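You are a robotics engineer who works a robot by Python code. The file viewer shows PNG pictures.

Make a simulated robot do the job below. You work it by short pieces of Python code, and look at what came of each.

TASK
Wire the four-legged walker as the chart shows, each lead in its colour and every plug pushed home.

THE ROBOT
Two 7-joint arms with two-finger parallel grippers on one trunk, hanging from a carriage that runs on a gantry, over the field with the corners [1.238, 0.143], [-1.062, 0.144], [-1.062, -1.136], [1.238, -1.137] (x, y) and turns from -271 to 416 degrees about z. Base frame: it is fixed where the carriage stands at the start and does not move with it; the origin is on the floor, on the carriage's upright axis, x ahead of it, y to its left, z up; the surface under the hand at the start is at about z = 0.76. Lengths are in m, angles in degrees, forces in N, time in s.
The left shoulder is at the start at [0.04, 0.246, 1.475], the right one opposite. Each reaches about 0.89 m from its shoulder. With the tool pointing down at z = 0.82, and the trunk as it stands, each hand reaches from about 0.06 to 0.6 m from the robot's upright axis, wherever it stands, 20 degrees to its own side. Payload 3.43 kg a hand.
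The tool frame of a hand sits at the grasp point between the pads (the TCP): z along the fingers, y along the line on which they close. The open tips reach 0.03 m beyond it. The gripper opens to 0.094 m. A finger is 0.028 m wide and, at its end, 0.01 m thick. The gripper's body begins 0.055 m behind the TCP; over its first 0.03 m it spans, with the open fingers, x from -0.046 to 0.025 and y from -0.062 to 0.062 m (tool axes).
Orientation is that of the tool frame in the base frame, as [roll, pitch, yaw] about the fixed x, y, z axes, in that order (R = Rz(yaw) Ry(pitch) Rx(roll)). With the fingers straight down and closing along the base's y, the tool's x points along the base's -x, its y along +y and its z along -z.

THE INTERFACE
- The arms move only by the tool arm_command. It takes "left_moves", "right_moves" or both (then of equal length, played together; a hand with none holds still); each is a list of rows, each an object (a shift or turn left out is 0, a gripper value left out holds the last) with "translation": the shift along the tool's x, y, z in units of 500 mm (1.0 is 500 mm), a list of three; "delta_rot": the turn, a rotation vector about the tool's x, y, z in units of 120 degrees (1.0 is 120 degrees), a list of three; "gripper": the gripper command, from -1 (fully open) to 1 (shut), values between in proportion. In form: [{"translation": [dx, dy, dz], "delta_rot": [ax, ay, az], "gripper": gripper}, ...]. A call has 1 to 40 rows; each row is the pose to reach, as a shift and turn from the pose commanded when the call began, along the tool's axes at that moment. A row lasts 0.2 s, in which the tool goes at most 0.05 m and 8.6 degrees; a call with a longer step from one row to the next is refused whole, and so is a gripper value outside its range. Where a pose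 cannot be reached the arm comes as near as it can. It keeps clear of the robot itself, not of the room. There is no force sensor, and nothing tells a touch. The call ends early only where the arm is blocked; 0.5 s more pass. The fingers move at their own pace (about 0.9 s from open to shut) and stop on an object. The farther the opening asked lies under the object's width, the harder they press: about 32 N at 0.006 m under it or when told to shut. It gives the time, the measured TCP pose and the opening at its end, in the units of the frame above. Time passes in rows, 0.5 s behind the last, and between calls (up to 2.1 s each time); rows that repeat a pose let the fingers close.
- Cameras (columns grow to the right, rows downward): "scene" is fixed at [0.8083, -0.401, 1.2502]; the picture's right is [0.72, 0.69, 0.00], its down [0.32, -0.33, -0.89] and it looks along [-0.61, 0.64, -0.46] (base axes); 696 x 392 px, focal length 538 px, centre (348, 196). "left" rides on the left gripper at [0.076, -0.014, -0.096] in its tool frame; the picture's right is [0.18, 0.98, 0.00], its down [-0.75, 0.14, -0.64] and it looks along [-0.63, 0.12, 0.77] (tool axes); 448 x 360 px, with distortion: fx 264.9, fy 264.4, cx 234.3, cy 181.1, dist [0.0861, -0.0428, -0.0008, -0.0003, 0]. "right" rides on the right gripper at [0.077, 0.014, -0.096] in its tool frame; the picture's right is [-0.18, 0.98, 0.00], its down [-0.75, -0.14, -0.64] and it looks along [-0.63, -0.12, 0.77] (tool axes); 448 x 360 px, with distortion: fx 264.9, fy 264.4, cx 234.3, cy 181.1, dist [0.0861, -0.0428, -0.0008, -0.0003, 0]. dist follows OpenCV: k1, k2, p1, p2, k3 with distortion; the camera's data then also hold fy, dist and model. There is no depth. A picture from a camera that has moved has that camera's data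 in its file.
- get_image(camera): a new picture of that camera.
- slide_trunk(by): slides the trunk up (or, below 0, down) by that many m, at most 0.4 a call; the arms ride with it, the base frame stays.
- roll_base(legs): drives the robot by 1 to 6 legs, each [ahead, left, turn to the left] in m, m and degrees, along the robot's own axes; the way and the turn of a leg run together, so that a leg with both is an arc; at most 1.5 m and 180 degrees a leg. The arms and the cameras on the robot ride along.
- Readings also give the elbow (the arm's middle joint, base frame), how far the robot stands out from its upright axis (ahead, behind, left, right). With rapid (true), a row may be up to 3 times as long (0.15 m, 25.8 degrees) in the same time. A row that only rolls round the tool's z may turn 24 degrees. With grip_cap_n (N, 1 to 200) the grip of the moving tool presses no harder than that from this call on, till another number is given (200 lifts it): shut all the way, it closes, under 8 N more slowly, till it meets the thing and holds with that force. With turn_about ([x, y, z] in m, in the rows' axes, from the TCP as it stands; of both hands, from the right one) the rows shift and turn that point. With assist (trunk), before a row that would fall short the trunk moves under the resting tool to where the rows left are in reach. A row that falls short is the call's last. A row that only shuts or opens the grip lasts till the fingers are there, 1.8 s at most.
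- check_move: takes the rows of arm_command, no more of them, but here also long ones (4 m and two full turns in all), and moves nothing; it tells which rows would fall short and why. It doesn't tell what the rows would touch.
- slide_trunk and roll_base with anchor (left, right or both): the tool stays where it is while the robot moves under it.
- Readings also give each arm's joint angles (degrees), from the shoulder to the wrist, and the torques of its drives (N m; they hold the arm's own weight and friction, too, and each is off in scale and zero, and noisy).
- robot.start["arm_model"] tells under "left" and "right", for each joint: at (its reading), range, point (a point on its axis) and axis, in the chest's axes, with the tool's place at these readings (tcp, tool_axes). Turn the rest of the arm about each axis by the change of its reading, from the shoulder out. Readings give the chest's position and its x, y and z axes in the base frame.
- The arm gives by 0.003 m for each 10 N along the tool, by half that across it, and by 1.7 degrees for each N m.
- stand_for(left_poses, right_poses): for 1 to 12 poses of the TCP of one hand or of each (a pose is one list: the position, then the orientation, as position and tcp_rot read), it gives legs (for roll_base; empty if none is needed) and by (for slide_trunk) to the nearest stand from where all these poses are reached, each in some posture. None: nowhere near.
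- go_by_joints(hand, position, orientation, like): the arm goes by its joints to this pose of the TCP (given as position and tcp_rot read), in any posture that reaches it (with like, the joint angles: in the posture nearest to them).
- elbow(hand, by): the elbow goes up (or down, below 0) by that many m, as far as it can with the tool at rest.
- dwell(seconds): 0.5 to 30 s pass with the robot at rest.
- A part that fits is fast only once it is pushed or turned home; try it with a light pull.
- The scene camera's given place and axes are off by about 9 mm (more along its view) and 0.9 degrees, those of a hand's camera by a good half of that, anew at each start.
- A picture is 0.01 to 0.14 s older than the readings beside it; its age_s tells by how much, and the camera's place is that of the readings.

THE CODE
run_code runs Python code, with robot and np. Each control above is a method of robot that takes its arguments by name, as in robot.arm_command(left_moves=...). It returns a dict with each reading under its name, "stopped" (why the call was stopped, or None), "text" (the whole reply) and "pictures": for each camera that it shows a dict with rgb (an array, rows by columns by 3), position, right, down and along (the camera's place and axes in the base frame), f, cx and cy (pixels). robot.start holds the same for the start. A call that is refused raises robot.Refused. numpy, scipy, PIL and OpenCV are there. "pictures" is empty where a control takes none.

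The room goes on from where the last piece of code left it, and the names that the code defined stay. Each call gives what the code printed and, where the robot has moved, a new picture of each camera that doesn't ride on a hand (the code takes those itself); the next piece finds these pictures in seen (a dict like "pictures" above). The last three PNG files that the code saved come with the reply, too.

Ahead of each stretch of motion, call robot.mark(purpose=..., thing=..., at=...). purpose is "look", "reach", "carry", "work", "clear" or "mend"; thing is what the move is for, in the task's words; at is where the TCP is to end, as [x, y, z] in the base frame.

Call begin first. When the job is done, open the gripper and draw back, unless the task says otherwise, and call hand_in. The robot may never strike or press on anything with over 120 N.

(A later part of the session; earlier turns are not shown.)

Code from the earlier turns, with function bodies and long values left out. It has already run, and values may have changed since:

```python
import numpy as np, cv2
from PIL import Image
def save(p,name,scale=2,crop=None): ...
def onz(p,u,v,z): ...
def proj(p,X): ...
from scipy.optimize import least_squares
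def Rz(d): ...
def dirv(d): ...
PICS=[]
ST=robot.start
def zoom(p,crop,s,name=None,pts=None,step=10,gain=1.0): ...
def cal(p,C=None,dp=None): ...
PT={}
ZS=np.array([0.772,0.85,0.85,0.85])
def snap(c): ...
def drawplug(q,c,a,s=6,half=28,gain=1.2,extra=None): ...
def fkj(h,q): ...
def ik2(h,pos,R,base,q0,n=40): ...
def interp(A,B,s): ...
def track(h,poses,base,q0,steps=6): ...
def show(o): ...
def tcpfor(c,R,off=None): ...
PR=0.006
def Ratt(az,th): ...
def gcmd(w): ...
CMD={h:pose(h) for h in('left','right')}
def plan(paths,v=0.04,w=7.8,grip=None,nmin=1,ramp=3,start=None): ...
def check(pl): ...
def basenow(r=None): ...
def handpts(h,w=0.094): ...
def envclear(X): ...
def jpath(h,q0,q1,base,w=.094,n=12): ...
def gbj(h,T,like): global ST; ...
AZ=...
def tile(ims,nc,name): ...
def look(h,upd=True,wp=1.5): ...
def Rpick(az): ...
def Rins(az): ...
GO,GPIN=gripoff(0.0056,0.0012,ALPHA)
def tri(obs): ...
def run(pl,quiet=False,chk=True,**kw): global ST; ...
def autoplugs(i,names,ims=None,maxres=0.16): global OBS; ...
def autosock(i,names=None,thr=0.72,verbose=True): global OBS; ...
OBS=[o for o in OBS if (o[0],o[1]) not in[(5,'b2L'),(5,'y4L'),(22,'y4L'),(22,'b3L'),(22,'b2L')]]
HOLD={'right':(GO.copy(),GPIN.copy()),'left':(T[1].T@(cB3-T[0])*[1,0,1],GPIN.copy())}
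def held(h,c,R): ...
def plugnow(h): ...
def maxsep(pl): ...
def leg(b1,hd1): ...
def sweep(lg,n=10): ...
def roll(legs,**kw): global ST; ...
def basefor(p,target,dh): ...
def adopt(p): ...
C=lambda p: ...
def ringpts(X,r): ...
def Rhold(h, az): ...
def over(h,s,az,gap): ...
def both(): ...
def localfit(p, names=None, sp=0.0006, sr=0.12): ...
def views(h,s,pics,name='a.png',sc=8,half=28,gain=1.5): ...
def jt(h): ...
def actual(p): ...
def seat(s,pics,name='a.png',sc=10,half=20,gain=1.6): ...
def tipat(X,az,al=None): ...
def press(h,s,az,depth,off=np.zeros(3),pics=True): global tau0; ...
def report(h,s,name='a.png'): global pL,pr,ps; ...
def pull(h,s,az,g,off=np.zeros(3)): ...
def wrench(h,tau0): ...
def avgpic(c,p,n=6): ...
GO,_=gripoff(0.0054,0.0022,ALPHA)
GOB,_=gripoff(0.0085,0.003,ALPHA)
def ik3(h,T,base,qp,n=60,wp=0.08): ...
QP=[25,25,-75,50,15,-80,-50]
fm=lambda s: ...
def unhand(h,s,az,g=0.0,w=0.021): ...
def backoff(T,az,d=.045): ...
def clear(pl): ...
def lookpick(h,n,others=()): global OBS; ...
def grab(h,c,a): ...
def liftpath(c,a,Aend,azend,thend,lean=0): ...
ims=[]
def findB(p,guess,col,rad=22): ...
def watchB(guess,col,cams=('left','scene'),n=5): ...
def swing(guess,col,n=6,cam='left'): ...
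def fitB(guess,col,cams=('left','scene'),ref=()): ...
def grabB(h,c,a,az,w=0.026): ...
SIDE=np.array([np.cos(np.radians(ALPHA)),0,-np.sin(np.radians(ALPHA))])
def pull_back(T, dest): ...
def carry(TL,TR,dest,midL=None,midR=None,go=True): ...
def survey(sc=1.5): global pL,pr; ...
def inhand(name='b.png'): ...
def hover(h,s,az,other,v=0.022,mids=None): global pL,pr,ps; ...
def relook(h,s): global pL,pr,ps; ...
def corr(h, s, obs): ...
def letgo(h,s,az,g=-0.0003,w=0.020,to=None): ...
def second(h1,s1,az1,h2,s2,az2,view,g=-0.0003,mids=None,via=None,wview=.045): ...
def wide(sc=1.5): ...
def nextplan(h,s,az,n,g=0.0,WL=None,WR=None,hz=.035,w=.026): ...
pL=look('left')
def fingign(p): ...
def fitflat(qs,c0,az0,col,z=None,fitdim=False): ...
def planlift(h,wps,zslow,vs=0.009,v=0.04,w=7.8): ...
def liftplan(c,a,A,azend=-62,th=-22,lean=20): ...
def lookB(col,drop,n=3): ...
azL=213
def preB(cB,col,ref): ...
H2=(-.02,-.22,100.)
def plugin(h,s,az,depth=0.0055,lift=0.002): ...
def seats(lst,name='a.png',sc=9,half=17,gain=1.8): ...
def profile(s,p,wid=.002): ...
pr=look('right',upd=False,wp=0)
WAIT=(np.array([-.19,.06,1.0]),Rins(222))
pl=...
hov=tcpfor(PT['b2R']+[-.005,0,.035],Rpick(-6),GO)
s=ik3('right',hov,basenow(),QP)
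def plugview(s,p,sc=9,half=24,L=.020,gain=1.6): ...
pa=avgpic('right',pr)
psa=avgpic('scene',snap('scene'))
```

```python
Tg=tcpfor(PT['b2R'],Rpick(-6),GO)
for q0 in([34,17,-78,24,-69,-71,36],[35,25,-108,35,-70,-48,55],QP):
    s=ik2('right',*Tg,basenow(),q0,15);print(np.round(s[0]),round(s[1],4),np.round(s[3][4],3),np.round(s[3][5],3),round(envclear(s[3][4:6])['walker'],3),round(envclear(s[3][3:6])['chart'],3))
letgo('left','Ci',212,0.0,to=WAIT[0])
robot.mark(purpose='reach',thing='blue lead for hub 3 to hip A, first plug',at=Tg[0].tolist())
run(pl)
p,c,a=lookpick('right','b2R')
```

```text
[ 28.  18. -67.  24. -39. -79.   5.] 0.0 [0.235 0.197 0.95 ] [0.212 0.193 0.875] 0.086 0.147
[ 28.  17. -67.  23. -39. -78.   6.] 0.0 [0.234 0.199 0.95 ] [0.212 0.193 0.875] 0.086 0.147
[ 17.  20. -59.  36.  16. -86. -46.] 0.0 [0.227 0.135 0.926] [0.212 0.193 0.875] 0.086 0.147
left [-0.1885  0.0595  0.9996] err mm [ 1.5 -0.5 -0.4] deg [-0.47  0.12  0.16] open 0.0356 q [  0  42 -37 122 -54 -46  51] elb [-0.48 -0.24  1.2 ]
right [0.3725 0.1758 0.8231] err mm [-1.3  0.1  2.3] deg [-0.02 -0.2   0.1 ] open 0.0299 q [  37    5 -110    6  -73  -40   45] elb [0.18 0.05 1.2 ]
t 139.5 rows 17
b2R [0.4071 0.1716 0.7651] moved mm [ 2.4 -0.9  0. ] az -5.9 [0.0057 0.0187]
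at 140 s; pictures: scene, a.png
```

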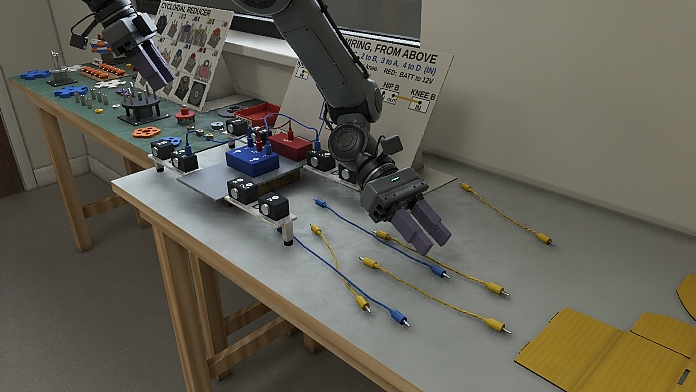

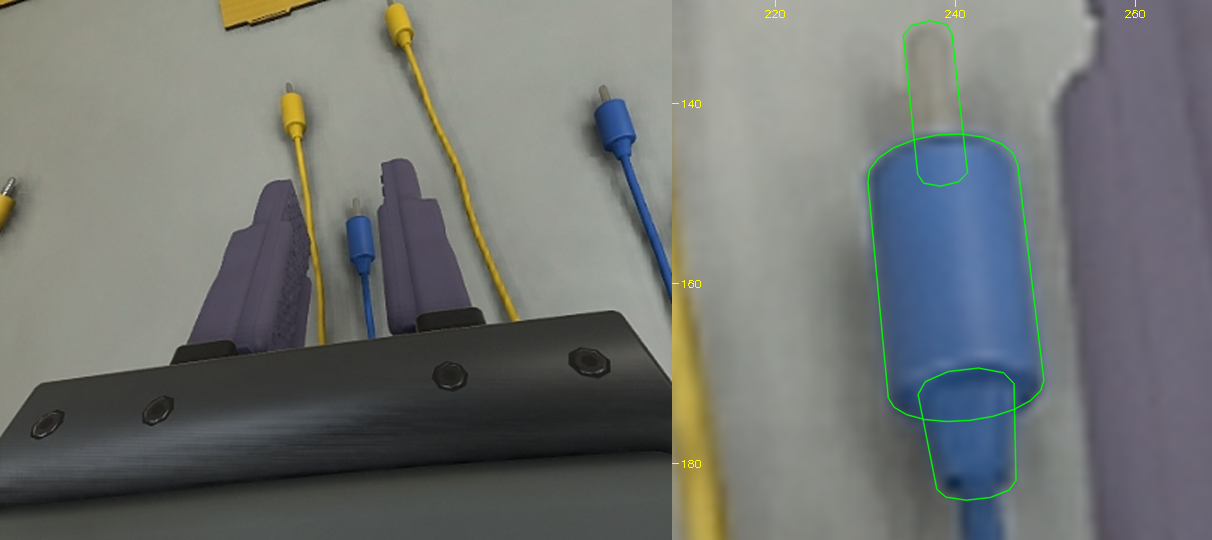

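```python
q=cal(p);R=Rpick(a)
for u,v in((208,150),(211,170),(213,190),(214.5,210)):
    X=onz(q,u,v,ZS[0]-.004);print(np.round((X-c)@dirv(a),4),np.round((X-c)@dirv(a+90),4))
def grab(h,c,a,w=None):
    T=tcpfor(c,Rpick(a),GO);pl=plan({h:[(T[0]+[0,0,.014],T[1]),T]},v=0.012 if w is None else .008,ramp=2,grip=None if w is None else {h:gcmd(w)});pl[h]+=[T+(None,),T+(1.0,)]
    run(pl);HOLD[h]=(GO+GPIN*.0006,GPIN.copy())
    p=look(h,upd=False);t,R=p['poses'][h];Image.fromarray(drawplug(cal(p),t+R@HOLD[h][0],R@GPIN,7,30,gain=1.6)).save('a.png');return p
p=grab('right',c,a,0.018)
```

```text
0.0141 0.0234
-0.0027 0.022
-0.0184 0.0215
-0.033 0.0213
right [0.3798 0.1755 0.7884] err mm [-1.3  1.2  2.6] deg [-0.02 -0.2  -0.01] open 0.011 q [ 32   9 -78   7 -46 -66  14] elb [0.2  0.05 1.19]
t 142.2 rows 9
at 142 s; pictures: scene, a.png
```

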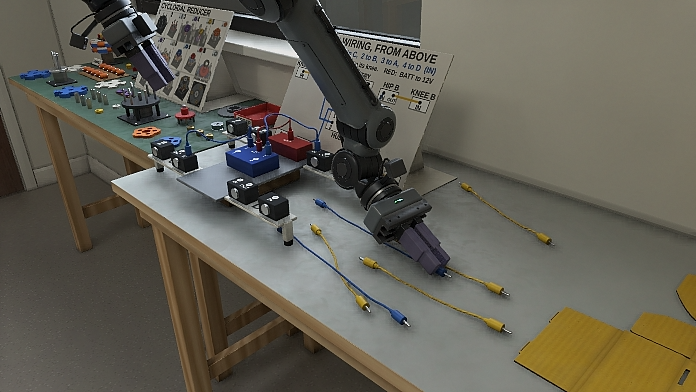

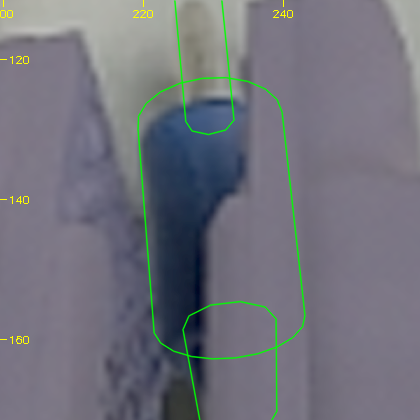

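```python
p0=PICS[p['id']-1] if PICS[p['id']-1]['cam']=='right' else None
print([(x['id'],x['cam']) for x in PICS[-4:]])
for pp in(p0,p):
    autoplugs(pp['id'],['y2R','y3R','b4R','y1R'],maxres=.2);ob=[o for o in OBS if o[0]==pp['id']]
    X=np.array([PT[o[1]] for o in ob]);uv=np.array([o[2:4] for o in ob])
    s=least_squares(lambda d:np.r_[((proj(cal(pp,None,d),X)-uv)/0.4).ravel(),d[:3]/.003,d[3:]/np.radians(.15)],np.zeros(6),x_scale=.001);print('tcp',np.round(pp['poses']['right'][0]+s.x[:3],4),'shift',np.round(s.x[:3]*1000,1))
print('cmd',CMD['right'][0],ST['right_joint torques'])
save(p,'a.png',2)
```

```text
[(158, 'scene'), (159, 'scene'), (160, 'right'), (161, 'right')]
y2R 160 res 0.06 [ 0.2 -0.6] -0.9 True
y3R 160 res 0.06 [ 0.5 -1. ] 1.3 True
b4R 160 res 0.11 [-1.1 -2.6] -10.5 True
tcp [0.371  0.1762 0.823 ] shift [-2.   0.6  0.8]
y2R 161 res 0.07 [1.2 1.2] -0.9 True
tcp [0.3809 0.1757 0.7876] shift [0.5 0.5 0.7]
cmd [0.38112408 0.17429072 0.78583252] [14.66, 2.71, 0.74, -1.51, -0.25, -0.81, 0.26]
at 142 s; pictures: a.png
```

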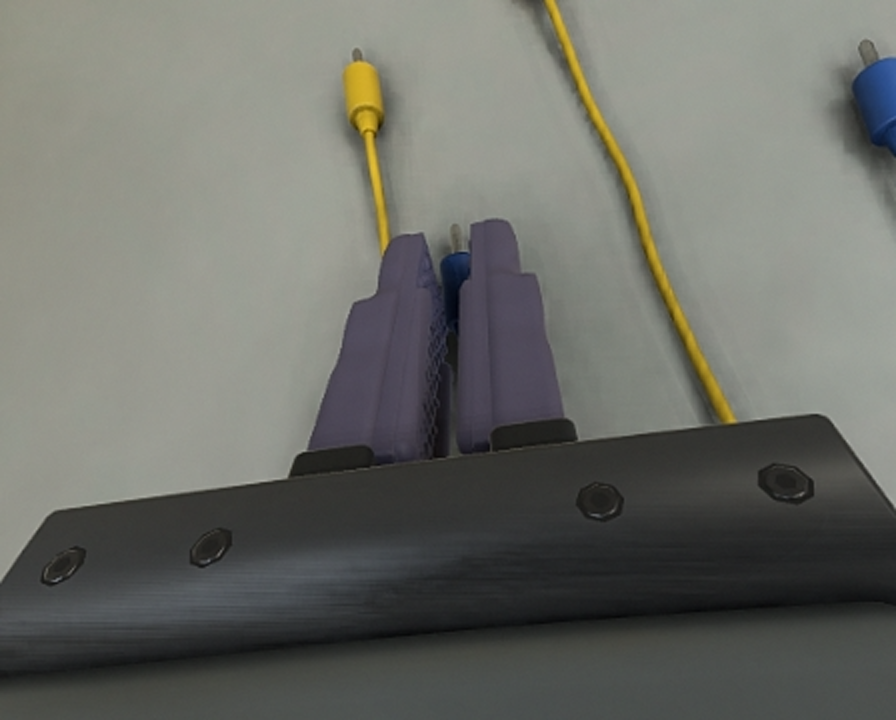

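```python
t,R=CMD['right'];T=(t-dirv(a)*.0015-[0,0,.001],R)
robot.mark(purpose='mend',thing='grip on the blue plug, 2 mm too far forward',at=T[0].tolist())
run({'right':[(t,R,gcmd(.016)),T+(None,),T+(None,),T+(1.0,)]})
p=look('right',upd=False);t,R=p['poses']['right'];Image.fromarray(drawplug(cal(p),t+R@HOLD['right'][0],R@GPIN,7,30,gain=1.6)).save('a.png')
pl=liftplan(c,a,[.37,.25,1.035])
```

```text
right [0.3811 0.176  0.7863] err mm [1.5 1.6 1.5] deg [-0.03 -0.3  -0.01] open 0.011 q [ 32  11 -76   9 -43 -68  10] elb [0.21 0.05 1.19]
t 144.3 rows 4
24 {'right': {'table': 0.011, 'walker': 0.049, 'chart': 0.095}}
every row is in reach
    [-12  57 -23 103 -39 -65  38] err 0.000 marg 23 end 41 elb [ 0.49 -0.1   1.28]
    [-24  76  -7 104 -40 -15  73] err 0.000 marg 33 end 39 elb [ 0.54 -0.08  1.38]
    [ -5  95 -33 113 -30  -8  88] err 0.000 marg 31 end 31 elb [ 0.54 -0.05  1.49]
at 144 s; pictures: scene, a.png
```

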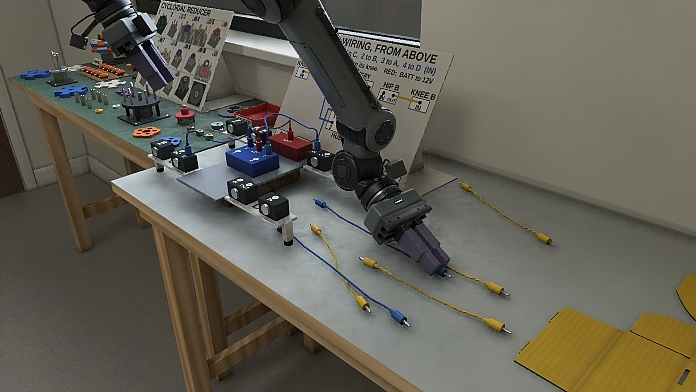

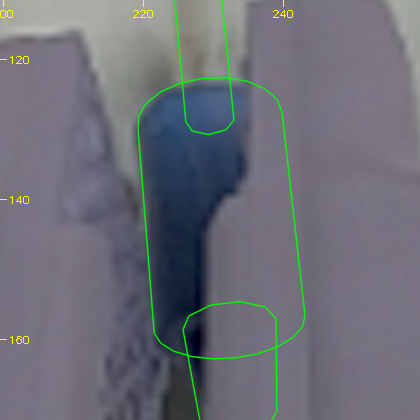

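```python
HOLD['right']=(GO.copy(),GPIN.copy())
pl=liftplan(c,a,[.40,.235,1.035])
robot.mark(purpose='carry',thing='blue lead for hub 3 to hip A',at=pl['right'][-1][0].tolist())
run(pl)
robot.mark(purpose='reach',thing='blue lead, second plug',at=[.36,.235,.83])
roll([leg((.32,-.185),90)],anchor='right');print(ST['right_joint angles'])
def showB(last):Image.fromarray(np.hstack([cv2.resize(last['left']['rgb'],None,fx=1.5,fy=1.5,interpolation=cv2.INTER_CUBIC),zoom(last['scene'],(380,80,560,260),3,step=20)])).save('a.png')
cB,last=lookB('b',.232);showB(last)
```

```text
24 {'right': {'table': 0.011, 'walker': 0.049, 'chart': 0.095}}
every row is in reach
    [-13  60 -24 103 -38 -63  40] err 0.000 marg 23 end 40 elb [ 0.5  -0.1   1.29]
    [-16  90 -29 105 -23  -7  80] err 0.000 marg 38 end 39 elb [ 0.54 -0.05  1.45]
    [  2 100 -46 112 -24  -5  86] err 0.000 marg 31 end 31 elb [ 0.54 -0.05  1.51]
right [0.4071 0.2196 1.0637] err mm [-1.3  0.4  0.6] deg [-0.13 -0.18  0.16] open 0.0109 q [ 17  98 -57 112 -28  -5  85] elb [ 0.55 -0.06  1.5 ]
t 149.5 rows 24
base [ 0.3177 -0.1881  1.4732 89.3296] None t 157.1
[40.9, 32.9, -62.2, 114.8, -82.3, -51.3, 122.4]
left [238.7 113.3] sd [0. 0.] 3
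scene [450.5 222.9] sd [0. 0.] 3
B [0.3728 0.2464 0.8057]
at 157 s; pictures: scene, a.png
```

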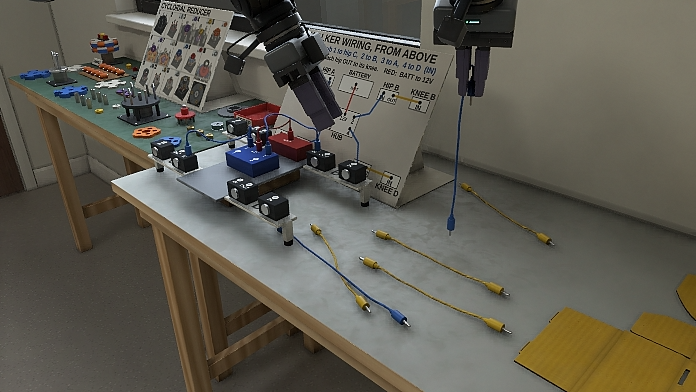

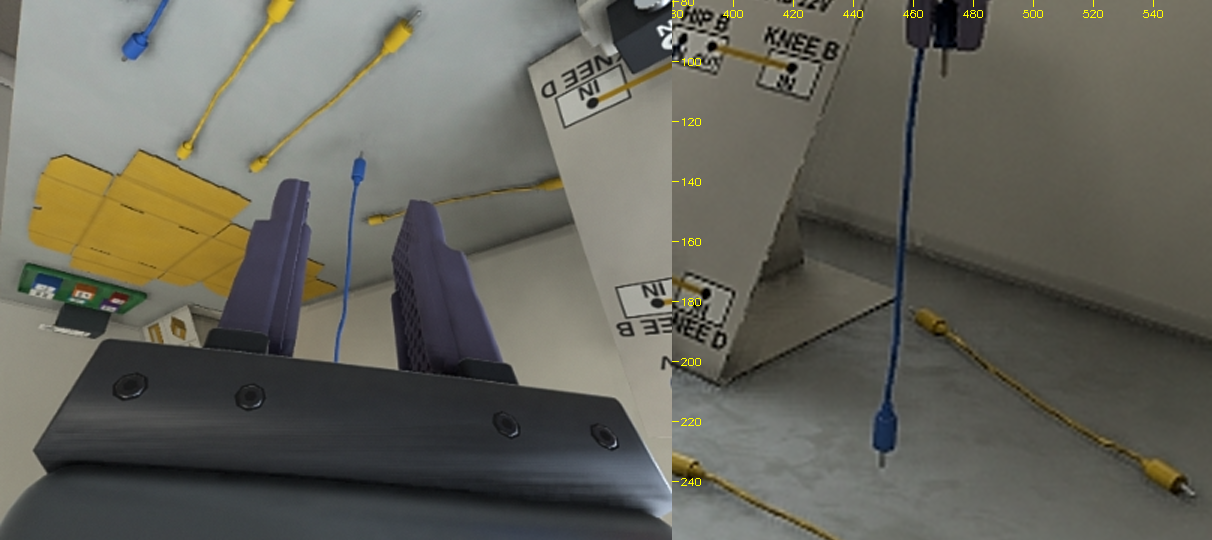

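```python
REST=['y1L','y1R','y2L','y2R','y3R','y3L','y4R','b4R']
cB,aB=preB(cB,'b',REST)
```

```text
{'left': {'table': 0.045, 'walker': 0.081}}
left [0.3241 0.2172 0.8321] err mm [-0.4  2.2 -0.5] deg [-0.2  -0.01 -0.09] open 0.0356 q [ 13  15 -51  73 -26 -38  21] elb [ 0.01 -0.05  1.15]
t 160.2 rows 10
[[222.6, 176.1], [222.6, 176.1], [222.6, 176.1]]
y1R 171 res 0.12 [-1.   0.3] -16.8 True
y2R 171 res 0.12 [0.6 0.4] -2.0 True
shift [-0.4 -0.3 -0.1]
B [0.3734 0.2467 0.8042] [-0.015  0.071 -0.997]
at 160 s; pictures: scene, a.png
```

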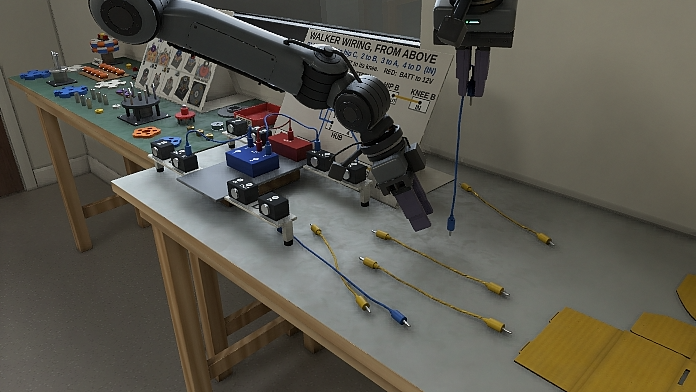

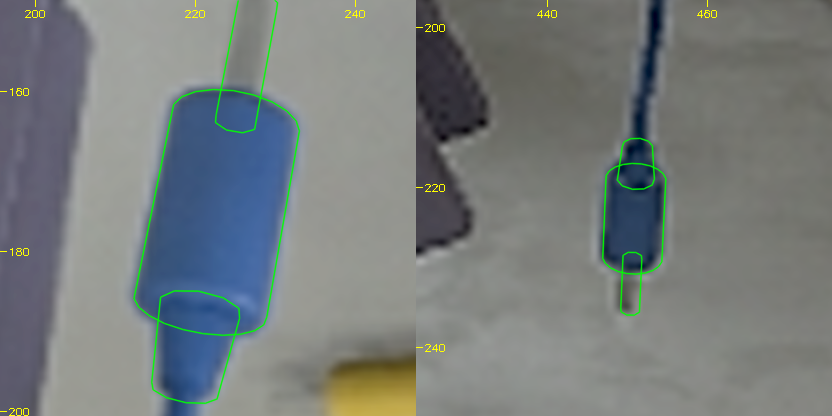

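```python
aB=aB*[.8,.8,1];aB/=np.linalg.norm(aB)
p=grabB('left',cB,aB,azL)
```

```text
left [0.3597 0.2353 0.8316] err mm [ 0.8 -0.3  0.9] deg [ 0.2  -0.39  0.01] open 0.0105 q [ 16  10 -55  67 -19 -37  17] elb [ 0.04 -0.03  1.16]
t 162.2 rows 7
at 162 s; pictures: scene, a.png
```

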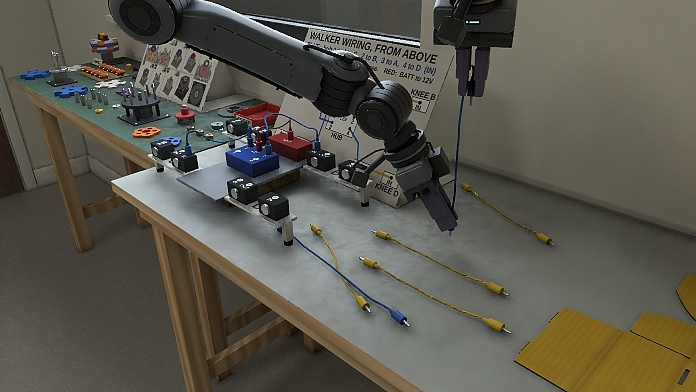

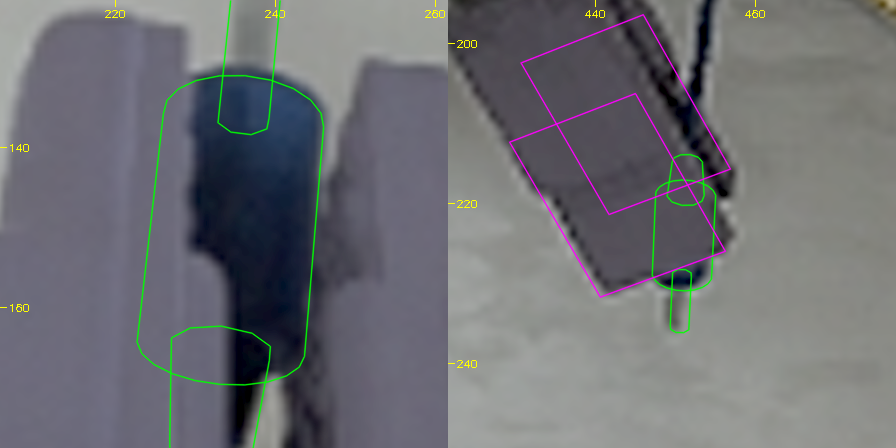

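```python
HOLD['left']=(GOB+SIDE*.0011,GPIN.copy())
T=tcpfor(PT['b4R'],Rpick(-10),GO);b=(H2[0],H2[1],1.474,H2[2]);print(fm(ik3('right',T,b,QP)),fm(ik3('right',(T[0]+[0,0,.035],T[1]),b,QP)))
robot.mark(purpose='carry',thing='blue lead to hip A IN and hub 3',at=over('left','Ai',203,0)[0].tolist())
TL=held('left',PT['Ai']+[0,-.005,.125],Rhold('left',203));TR=held('right',PT['h3']+[.015,0,.125],Rhold('right',290))
print(pull_back(TL,H2)[0],pull_back(TR,H2)[0])
carry(TL,TR,H2,midL=held('left',[.32,.27,.87],Rins(205)),midR=held('right',[.38,.21,1.01],Rins(-68)))
survey()
```

```text
[  2  30 -59  57  26 -93 -44] m21 [   1   36  -61   69   28 -100  -45] m14
[0.26880413 0.3052243  0.98580723] [0.34020097 0.16984053 0.98510714]
[0.229 0.217 0.199 0.177 0.158 0.14  0.127 0.121 0.123 0.127 0.129] {'left': {'table': 0.045, 'walker': 0.099, 'chart': 0.076}, 'right': {}}
left [0.2703 0.3058 0.9877] err mm [1.5 0.6 1.9] deg [0.04 0.21 0.02] open 0.0104 q [ 30  19 -38  78 -71 -36  29] elb [-0.01  0.04  1.2 ]
right [0.3403 0.17   0.9868] err mm [0.1 0.2 1.7] deg [-0.04  0.26  0.01] open 0.0001 q [ 33  26 -78 109 -48 -74 118] elb [0.69 0.03 1.21]
t 165.0 rows 11
{'table': 0.197, 'walker': 0.121, 'chart': 0.074, 'wall': 0.177, 'cam': 0.286}
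base [-2.53000e-02 -2.19600e-01  1.47380e+00  9.99917e+01] None t 167.6
175 {'h4': ([1.2, 0.1], 0.88)}
left n 1 shift mm [-0.4 -0.2 -0.4] deg [ 0.    0.03 -0.02] rms px 0.01
176 {'kA': ([-1.5, 0.4], 0.84), 'Ao': ([-1.2, 0.8], 0.87), 'Ai': ([-1.1, 0.6], 0.88), 'Bo': ([-0.6, 1.4], 0.87)}
right n 4 shift mm [ 0.7 -0.3 -0.5] deg [-0.03  0.02 -0.14] rms px 0.05
at 168 s; pictures: scene, c.png
```

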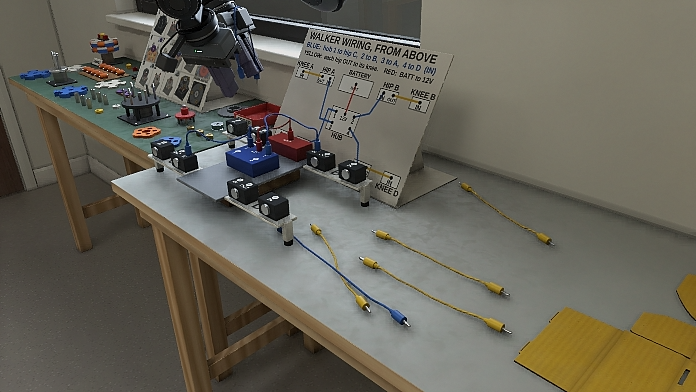

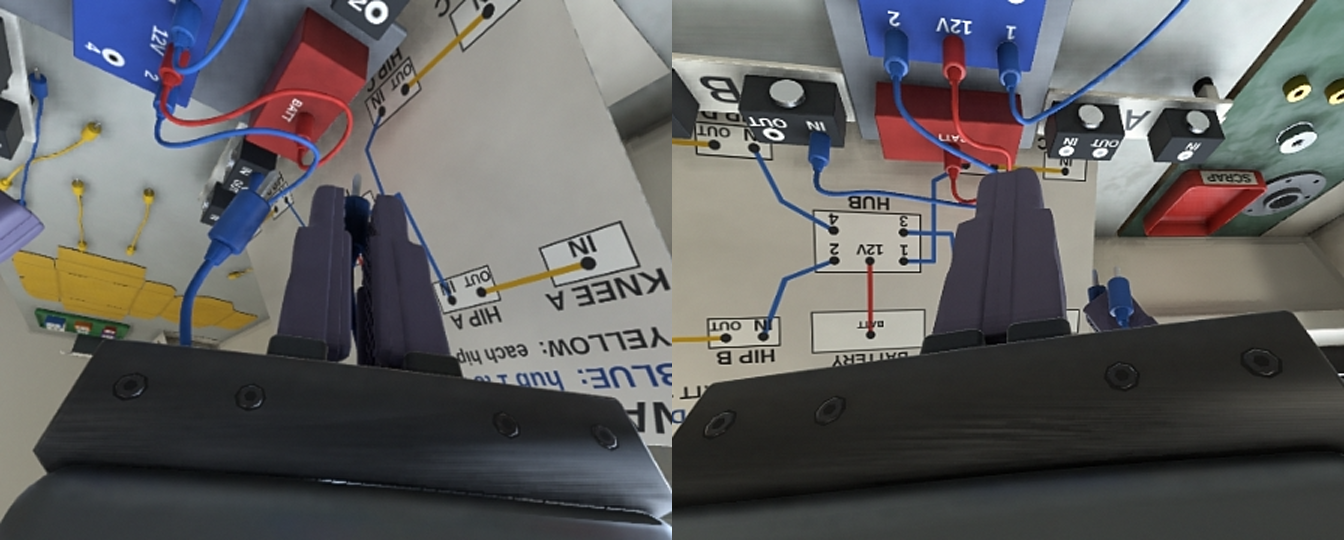

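```python
ps=avgpic('scene',snap('scene'));zoom(ps,(150,0,300,130),8,'a.png',step=20,gain=1.7)
a_=avgpic('right',pr);b_=avgpic('left',pL)
Image.fromarray(np.hstack([zoom(b_,(90,100,290,260),4,step=20,gain=1.5),zoom(a_,(250,160,350,240),8,step=20,gain=1.5)])).save('b.png')
print(ST['text'])
```

```text
t: 167.6
left_position: [-0.1632, 0.2563, 0.988]
left_tcp_rot: [179.9, 27.8, -156.8]
left_opening: 0.0104
left_joint angles: [30.2, 18.6, -37.8, 78.3, -70.5, -36.0, 29.4]
left_joint torques: [16.18, 1.0, 5.27, 6.88, 0.29, 0.52, 0.13]
left_elbow: [-0.3979, -0.0569, 1.2019]
right_position: [-0.0701, 0.1362, 0.9871]
right_tcp_rot: [179.7, 28.1, -70.2]
right_opening: 0.0001
right_joint angles: [32.9, 26.1, -77.7, 109.0, -47.9, -74.6, 117.8]
right_joint torques: [12.97, -1.33, 6.42, 6.46, 0.65, -0.09, 0.25]
right_elbow: [0.2989, 0.0583, 1.2109]
trunk travel left (down, up): [-0.706, 0.075]
robot x, y, heading: [-0.0234, -0.2182, 100.1]
stands out: [0.538, 0.094, 0.418, 0.435]
chest position: [-0.0253, -0.2196, 1.4738]
chest axes: [[-0.1735, 0.9848, 0.0], [-0.9848, -0.1735, 0.0001], [0.0001, 0.0, 1.0]]
at 169 s; pictures: a.png, b.png
```

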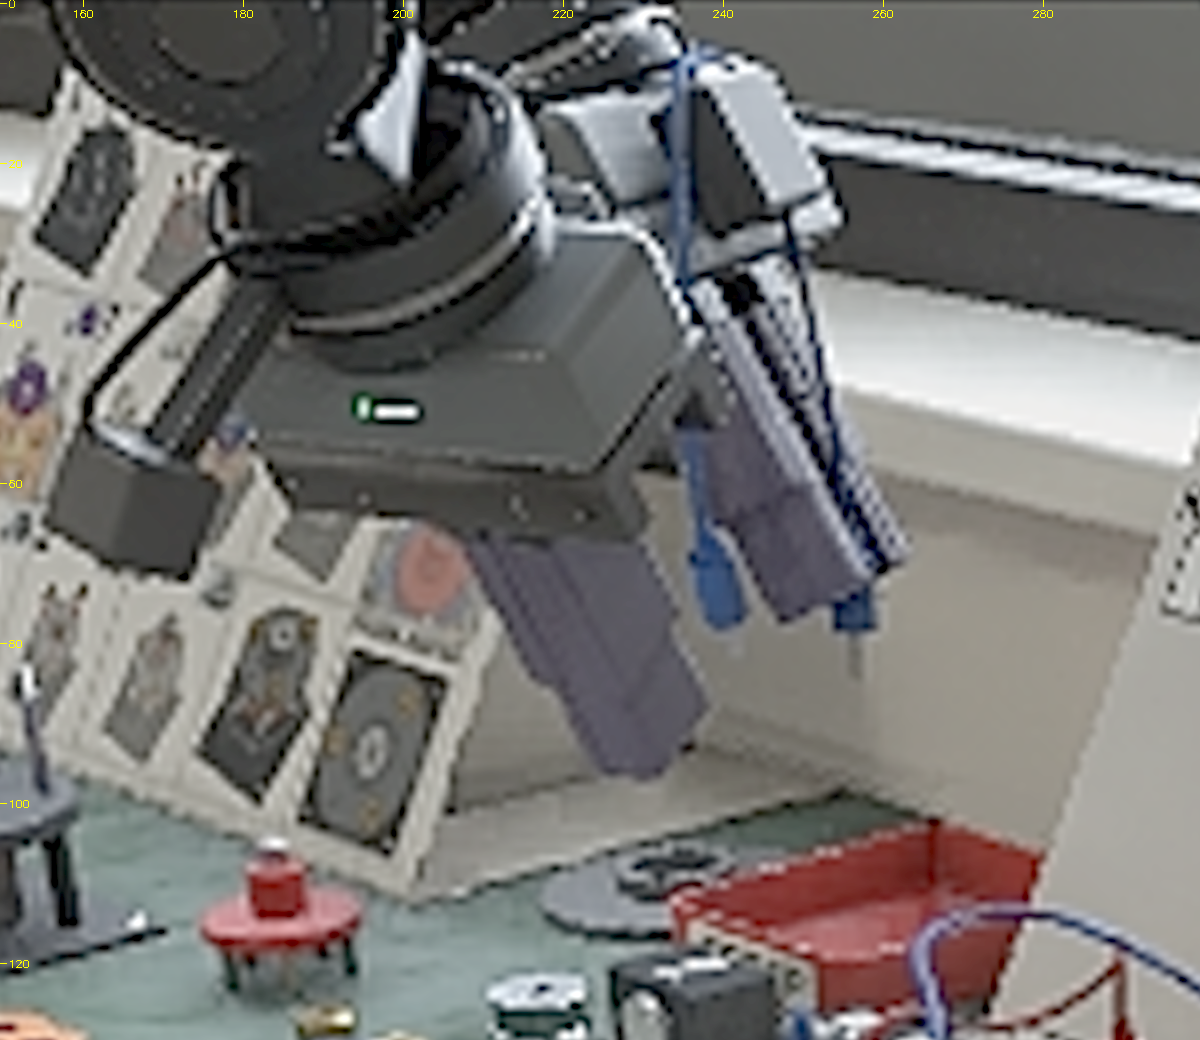

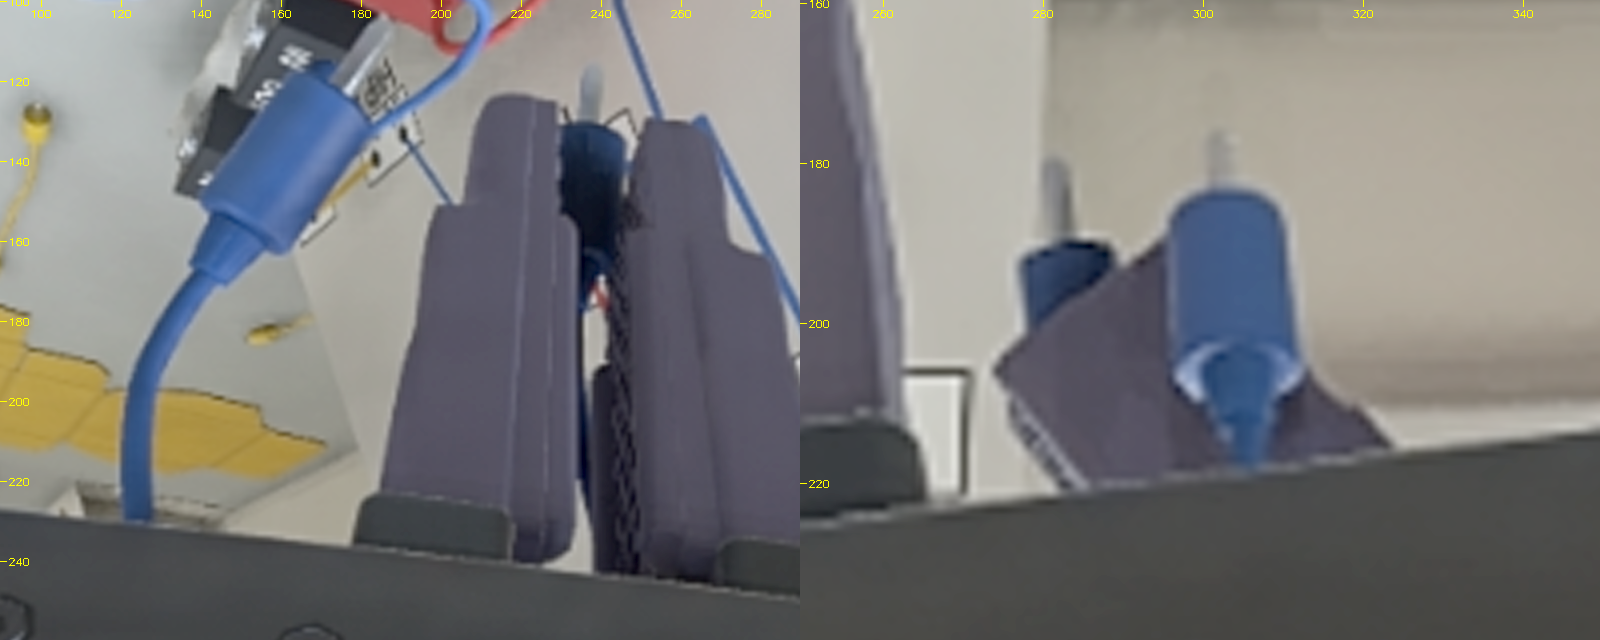

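```python
for dest in((.47,-.19,90.),(.5,-.17,100.)):
    b0=basenow();b=(dest[0],dest[1],1.474,dest[2]);print(dest,'left plug arrives',np.round(Rz(dest[2]-b0[3])@(plugnow('left')-[b0[0],b0[1],0])+[dest[0],dest[1],0],3))
    for az in(130,150,170,195):
        for A in([.40,.25,1.035],[.33,.22,1.035]):
            W=[held('left',np.array(A)+[0,0,-.01],Ratt((az+193)/2,15)),held('left',A,Ratt(az,65)),held('left',A,Ratt((az+215)/2,20)),held('left',A,Ratt(215,-22))]
            o=track('left',W,b,ST['left_joint angles'],5);print('  ',az,A,[(np.round(x[0]).astype(int).tolist(),round(x[1],3),int(x[2])) for x in(o[1],o[3])])
```

```text
(0.47, -0.19, 90.0) left plug arrives [0.432 0.306 0.961]
   130 [0.4, 0.25, 1.035] [([79, -23, -147, 78, -84, -21, 82], np.float64(0.131), 0), ([66, 39, -91, 110, -57, -26, 94], np.float64(0.0), 12)]
   130 [0.33, 0.22, 1.035] [([83, -23, -147, 94, -84, -17, 94], np.float64(0.133), 0), ([62, 53, -89, 119, -54, -26, 88], np.float64(0.0), 13)]
   150 [0.4, 0.25, 1.035] [([68, -23, -136, 47, -84, -25, 72], np.float64(0.168), 0), ([67, 39, -92, 110, -57, -26, 94], np.float64(0.0), 12)]
   150 [0.33, 0.22, 1.035] [([82, -23, -147, 79, -84, -2, 88], np.float64(0.116), 0), ([62, 53, -89, 119, -54, -26, 88], np.float64(0.0), 12)]
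   170 [0.4, 0.25, 1.035] [([60, -23, -53, 2, -84, -110, 44], np.float64(0.154), 0), ([-5, -15, -9, 114, 6, -96, -55], np.float64(0.509), 0)]
   170 [0.33, 0.22, 1.035] [([77, -23, -147, 58, -84, 11, 81], np.float64(0.133), 0), ([63, 53, -89, 119, -54, -26, 88], np.float64(0.0), 12)]
   195 [0.4, 0.25, 1.035] [([114, -23, -147, 59, -28, 86, 112], np.float64(0.403), 0), ([67, 39, -92, 110, -56, -26, 95], np.float64(0.0), 12)]
   195 [0.33, 0.22, 1.035] [([105, -23, -147, 64, -59, 74, 93], np.float64(0.316), 0), ([63, 53, -90, 119, -54, -26, 88], np.float64(0.0), 12)]
(0.5, -0.17, 100.0) left plug arrives [0.377 0.312 0.961]
   130 [0.4, 0.25, 1.035] [([75, -23, -145, 76, -84, -32, 80], np.float64(0.155), 0), ([68, 33, -93, 107, -57, -23, 89], np.float64(0.0), 12)]
   130 [0.33, 0.22, 1.035] [([82, -23, -147, 94, -84, -25, 93], np.float64(0.151), 0), ([65, 46, -91, 115, -56, -22, 82], np.float64(0.0), 13)]
   150 [0.4, 0.25, 1.035] [([64, -23, -129, 45, -84, -40, 72], np.float64(0.198), 0), ([68, 33, -93, 107, -57, -23, 89], np.float64(0.0), 12)]
   150 [0.33, 0.22, 1.035] [([80, -23, -147, 79, -84, -9, 87], np.float64(0.134), 0), ([65, 46, -91, 115, -55, -22, 82], np.float64(0.0), 13)]
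   170 [0.4, 0.25, 1.035] [([53, -23, -76, 2, -84, -96, 53], np.float64(0.219), 0), ([-4, -15, -15, 111, 11, -97, -63], np.float64(0.491), 0)]
   170 [0.33, 0.22, 1.035] [([74, -23, -147, 57, -84, 0, 79], np.float64(0.143), 0), ([65, 46, -91, 115, -55, -22, 82], np.float64(0.0), 13)]
   195 [0.4, 0.25, 1.035] [([113, -23, -147, 57, -38, 81, 103], np.float64(0.395), 0), ([68, 33, -94, 107, -57, -23, 89], np.float64(0.0), 11)]
   195 [0.33, 0.22, 1.035] [([107, -23, -147, 64, -59, 68, 92], np.float64(0.307), 0), ([66, 46, -92, 115, -55, -22, 82], np.float64(0.0), 13)]
at 169 s; pictures: none, as the robot has not moved
```

```python
def jp(h,q0,q1,base,n=8):
    B=Rz(base[3]);res={};P_=[]
    for s in np.linspace(0,1,n+1):
        q=np.array(q0)+(np.array(q1)-q0)*s;t,R,pts,_=fkj(h,q);t=B@t+base[:3];R=B@R;e=envclear(handpts(h,.012)@R.T+t);P_.append(t)
        for k in e:res[k]=min(res.get(k,9),e[k])
    print('      ',np.round(P_[::2],2).tolist(),{k:round(float(v),2) for k,v in res.items() if v<.15})
for dest in((.50,-.19,90.),):
    b=(dest[0],dest[1],1.474,dest[2])
    for az in(90,110,130,150):
        for A in([.40,.28,1.035],[.34,.26,1.035]):
            s=ik3('left',held('left',A,Ratt(az,66)),b,[35,60,-90,95,20,-50,-100]);print(az,A,fm(s),np.round(s[3][5],2))
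            jp('left',np.array(ST['left_joint angles']),s[0],b)
    s2=ik3('left',held('left',[.42,.25,1.035],Ratt(222,-22)),b,[45,45,-75,110,-55,-35,80]);print(fm(s2))
```

```text
90 [0.4, 0.28, 1.035] [  21   29  -87  107   75  -44 -162] m8 [0.4  0.08 1.13]
       [[0.45, 0.3, 0.99], [0.49, 0.35, 1.0], [0.5, 0.35, 1.02], [0.47, 0.32, 1.05], [0.4, 0.25, 1.05]] {'wall': 0.14}
90 [0.34, 0.26, 1.035] [  17   40  -86  114   72  -41 -158] m11 [0.34 0.06 1.13]
       [[0.45, 0.3, 0.99], [0.47, 0.34, 0.99], [0.47, 0.34, 1.01], [0.42, 0.3, 1.04], [0.34, 0.23, 1.05]] {}
110 [0.4, 0.28, 1.035] [  61   21 -116  105  -18 -105  -38] m10 [0.47 0.09 1.13]
       [[0.45, 0.3, 0.99], [0.47, 0.32, 1.0], [0.48, 0.32, 1.02], [0.46, 0.29, 1.03], [0.41, 0.25, 1.05]] {}
110 [0.34, 0.26, 1.035] [   1   17  -63  105   84  -33 -172] ERR0.040 m0 [0.41 0.07 1.13]
       [[0.45, 0.3, 0.99], [0.51, 0.35, 1.0], [0.5, 0.36, 1.03], [0.44, 0.33, 1.06], [0.35, 0.23, 1.05]] {'wall': 0.13}
130 [0.4, 0.28, 1.035] [  52   15 -105   94   -3 -115  -50] ERR0.007 m0 [0.53 0.13 1.13]
       [[0.45, 0.3, 0.99], [0.47, 0.33, 0.99], [0.47, 0.33, 1.01], [0.46, 0.31, 1.03], [0.42, 0.26, 1.05]] {}
130 [0.34, 0.26, 1.035] [  52   25 -106  104   -6 -115  -45] ERR0.007 m0 [0.47 0.11 1.13]
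       [[0.45, 0.3, 0.99], [0.45, 0.33, 0.99], [0.44, 0.33, 1.01], [0.41, 0.3, 1.03], [0.36, 0.24, 1.05]] {}
150 [0.4, 0.28, 1.035] [  47    7  -95   80    5 -115  -54] ERR0.064 m0 [0.58 0.18 1.13]
       [[0.45, 0.3, 0.99], [0.47, 0.34, 0.98], [0.47, 0.35, 0.99], [0.47, 0.33, 1.01], [0.45, 0.28, 1.03]] {}
150 [0.34, 0.26, 1.035] [  46   18  -96   92    4 -115  -51] ERR0.071 m0 [0.52 0.16 1.13]
       [[0.45, 0.3, 0.99], [0.45, 0.34, 0.98], [0.45, 0.34, 1.0], [0.43, 0.32, 1.02], [0.39, 0.26, 1.03]] {}
[ 56  40 -79 111 -64 -33  98] m20
at 169 s; pictures: none, as the robot has not moved
```

```python
robot.mark(purpose='mend',thing='blue lead caught on the left gripper',at=[.43,.27,1.05])
dest=(.47,-.19,90.);TRw=pull_back((np.array([.66,.15,.98]),Rins(-35)),dest);print(TRw[0])
run(plan({'right':[TRw]},grip={'right':gcmd(.036)}))
lg=leg(dest[:2],dest[2]);print(sweep(lg));roll([lg])
Tt=held('left',[.40,.30,1.04],Ratt(103,66));s=ik3('left',Tt,basenow(),[61,21,-116,105,-18,-100,-40]);print(fm(s),np.round(s[3][3:],2));jp('left',np.array(ST['left_joint angles']),s[0],basenow())
ps=snap('scene');zoom(ps,(380,0,620,200),5,'a.png',step=20,gain=1.5)
```

```text
[0.10282627 0.14820927 0.98      ]
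right [0.104  0.1495 0.982 ] err mm [1.2 1.3 2. ] deg [0.08 0.18 0.11] open 0.0364 q [  53   63 -103  119  -22  -27   64] elb [0.47 0.05 1.36]
t 170.8 rows 9
{'table': 0.192, 'walker': 0.122, 'chart': 0.081, 'wall': 0.18, 'cam': 0.274}
base [ 0.4664 -0.1884  1.4726 90.1833] None t 173.8
[  64   18 -115  103  -27  -99  -32] m15 [[0.14 0.14 1.31]
 [0.4  0.13 1.19]
 [0.45 0.1  1.13]
 [0.43 0.15 1.11]]
       [[0.41, 0.3, 0.99], [0.44, 0.32, 1.0], [0.46, 0.32, 1.02], [0.45, 0.3, 1.04], [0.41, 0.27, 1.05]] {}
at 174 s; pictures: scene, a.png
```

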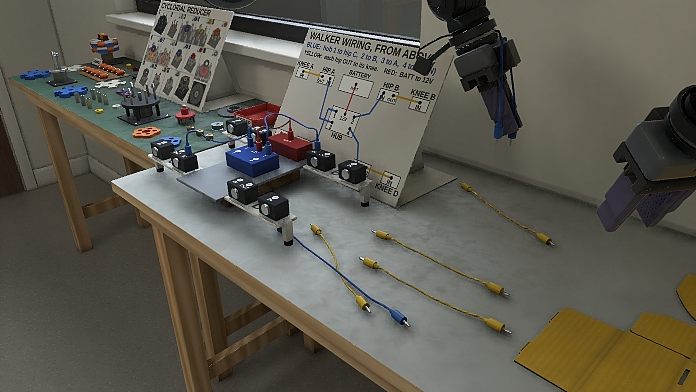

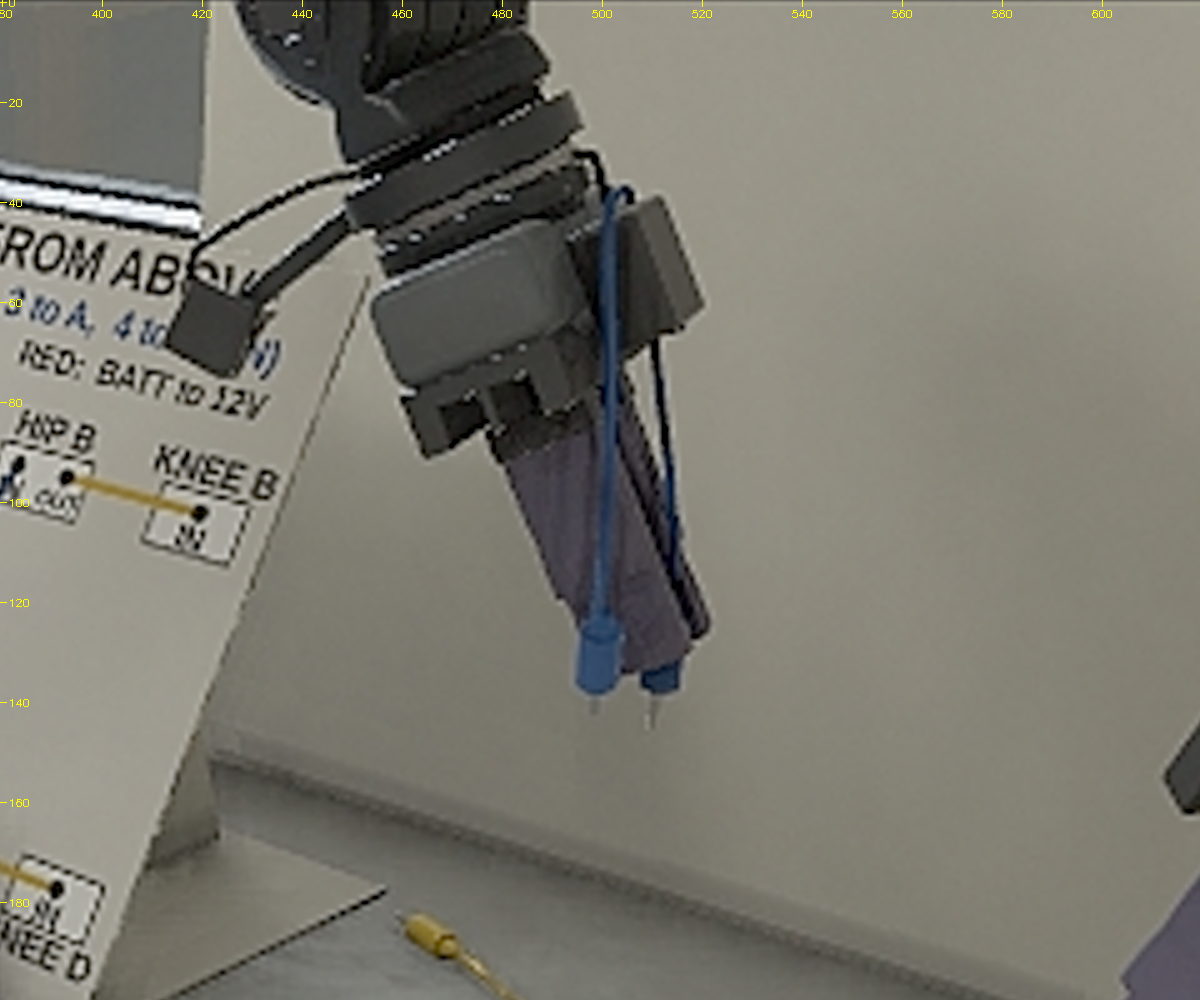

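```python
gbj('left',Tt,s[0])
ims=[]
for k in range(3):
    ps=snap('scene');ims.append(zoom(ps,(400,0,600,260),2.5,step=20,gain=1.5))
tile(ims,3,'a.png')
```

```text
Traceback (most recent call last):
  File "code100", line 2, in <module>
    gbj('left',Tt,s[0])
    ~~~^^^^^^^^^^^^^^^^
  File "code18", line 6, in gbj
    r=robot.go_by_joints(hand=h,position=np.array(T[0]).tolist(),orientation=eul(T[1]),like=np.array(like).tolist());ST=r
Refused: it found no way there; nothing moved
at 176 s; pictures: scene
```

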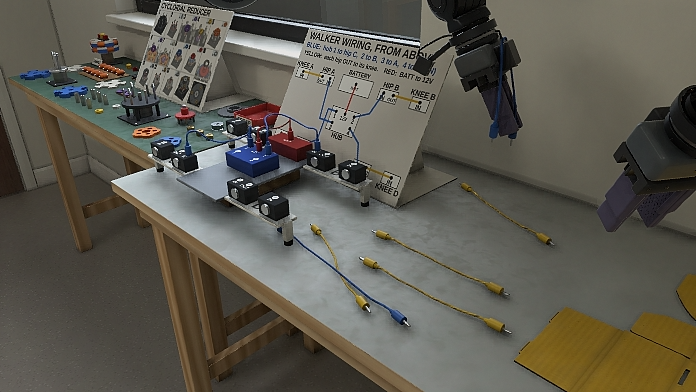

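```python
def Rdir(z,up=(0,0,1)):
    z=np.array(z,float);z/=np.linalg.norm(z);x=np.array(up,float);x-=z*(x@z);x/=np.linalg.norm(x);return np.c_[x,np.cross(z,x),z]
for A,az,th in(([.40,.30,1.04],103,66),([.38,.34,1.04],100,62),([.36,.36,1.04],90,62),([.40,.36,1.04],75,62)):
    R1=Ratt(az,th);R0=CMD['left'][1];W=[held('left',np.array(A)-[0,0,.03],interp((np.zeros(3),R0),(np.zeros(3),R1),.5)[1]),held('left',A,R1)]
    pl=plan({'left':W});print(A,az,th,len(pl['left']),clear(pl));check(pl);show(track('left',W,basenow(),ST['left_joint angles']))
```

```text
[0.4, 0.3, 1.04] 103 66 19 {'left': {}}
left hand would fall short: row 17, 18, 19 (row 17: joint 2, 3, 5 at its end (1 is at the shoulder); short by 0.004 m and 8.0 degrees; another posture of the arm reaches the last pose; with assist the robot looks for a place from which the rows are in reach)
    [  76   15 -108   97  -72  -43   53] err 0.000 marg 11 end 11 elb [0.16 0.17 1.38]
    [  83  -23 -147   92  -84  -50   74] err 0.090 marg 0 end 0 elb [0.37 0.15 1.41]
[0.38, 0.34, 1.04] 100 62 19 {'left': {}}
every row is in reach
    [ 69  22 -96  92 -68 -45  33] err 0.000 marg 15 end 15 elb [0.12 0.15 1.35]
    [  69   19 -113  101  -48  -87  -16] err 0.000 marg 8 end 27 elb [0.13 0.15 1.34]
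[0.36, 0.36, 1.04] 90 62 20 {'left': {}}
every row is in reach
    [ 60  29 -84  93 -61 -49  12] err 0.000 marg 15 end 22 elb [0.08 0.12 1.32]
    [  83   22 -139  105    8  -75  -54] err 0.000 marg 8 end 8 elb [0.11 0.17 1.41]
[0.4, 0.36, 1.04] 75 62 21 {'left': {}}
every row is in reach
    [ 54  29 -78  94 -52 -51  -4] err 0.000 marg 16 end 31 elb [0.08 0.11 1.29]
    [  50   37 -104  104   34  -51 -118] err 0.000 marg 34 end 40 elb [0.04 0.07 1.28]
at 178 s; pictures: scene
```

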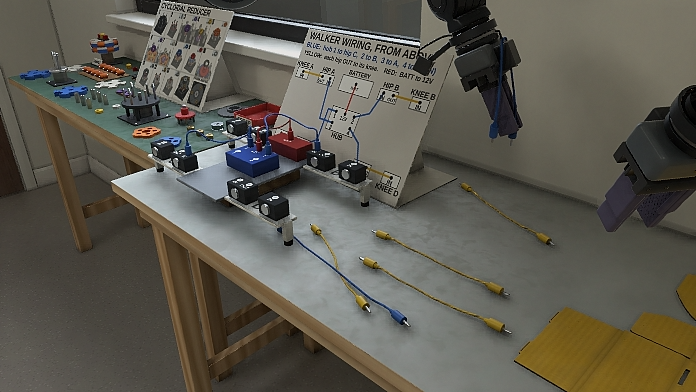

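```python
A=np.array([.40,.34,1.05]);R1=Ratt(78,66);R0=CMD['left'][1];Rm=interp((np.zeros(3),R0),(np.zeros(3),R1),.5)[1]
run(plan({'left':[held('left',A-[0,0,.03],Rm),held('left',A,R1)]}))
ims=[]
for k in range(3):
    ps=snap('scene');ims.append(zoom(ps,(400,0,600,260),2.5,step=20,gain=1.5))
tile(ims,3,'a.png')
```

```text
left [0.3955 0.3103 1.0667] err mm [ 1.3 -2.3  2.1] deg [-0.19  0.08 -0.01] open 0.0104 q [  78   20 -146  105   52  -68  -95] elb [0.12 0.16 1.38]
t 183.0 rows 21
at 184 s; pictures: scene, a.png
```

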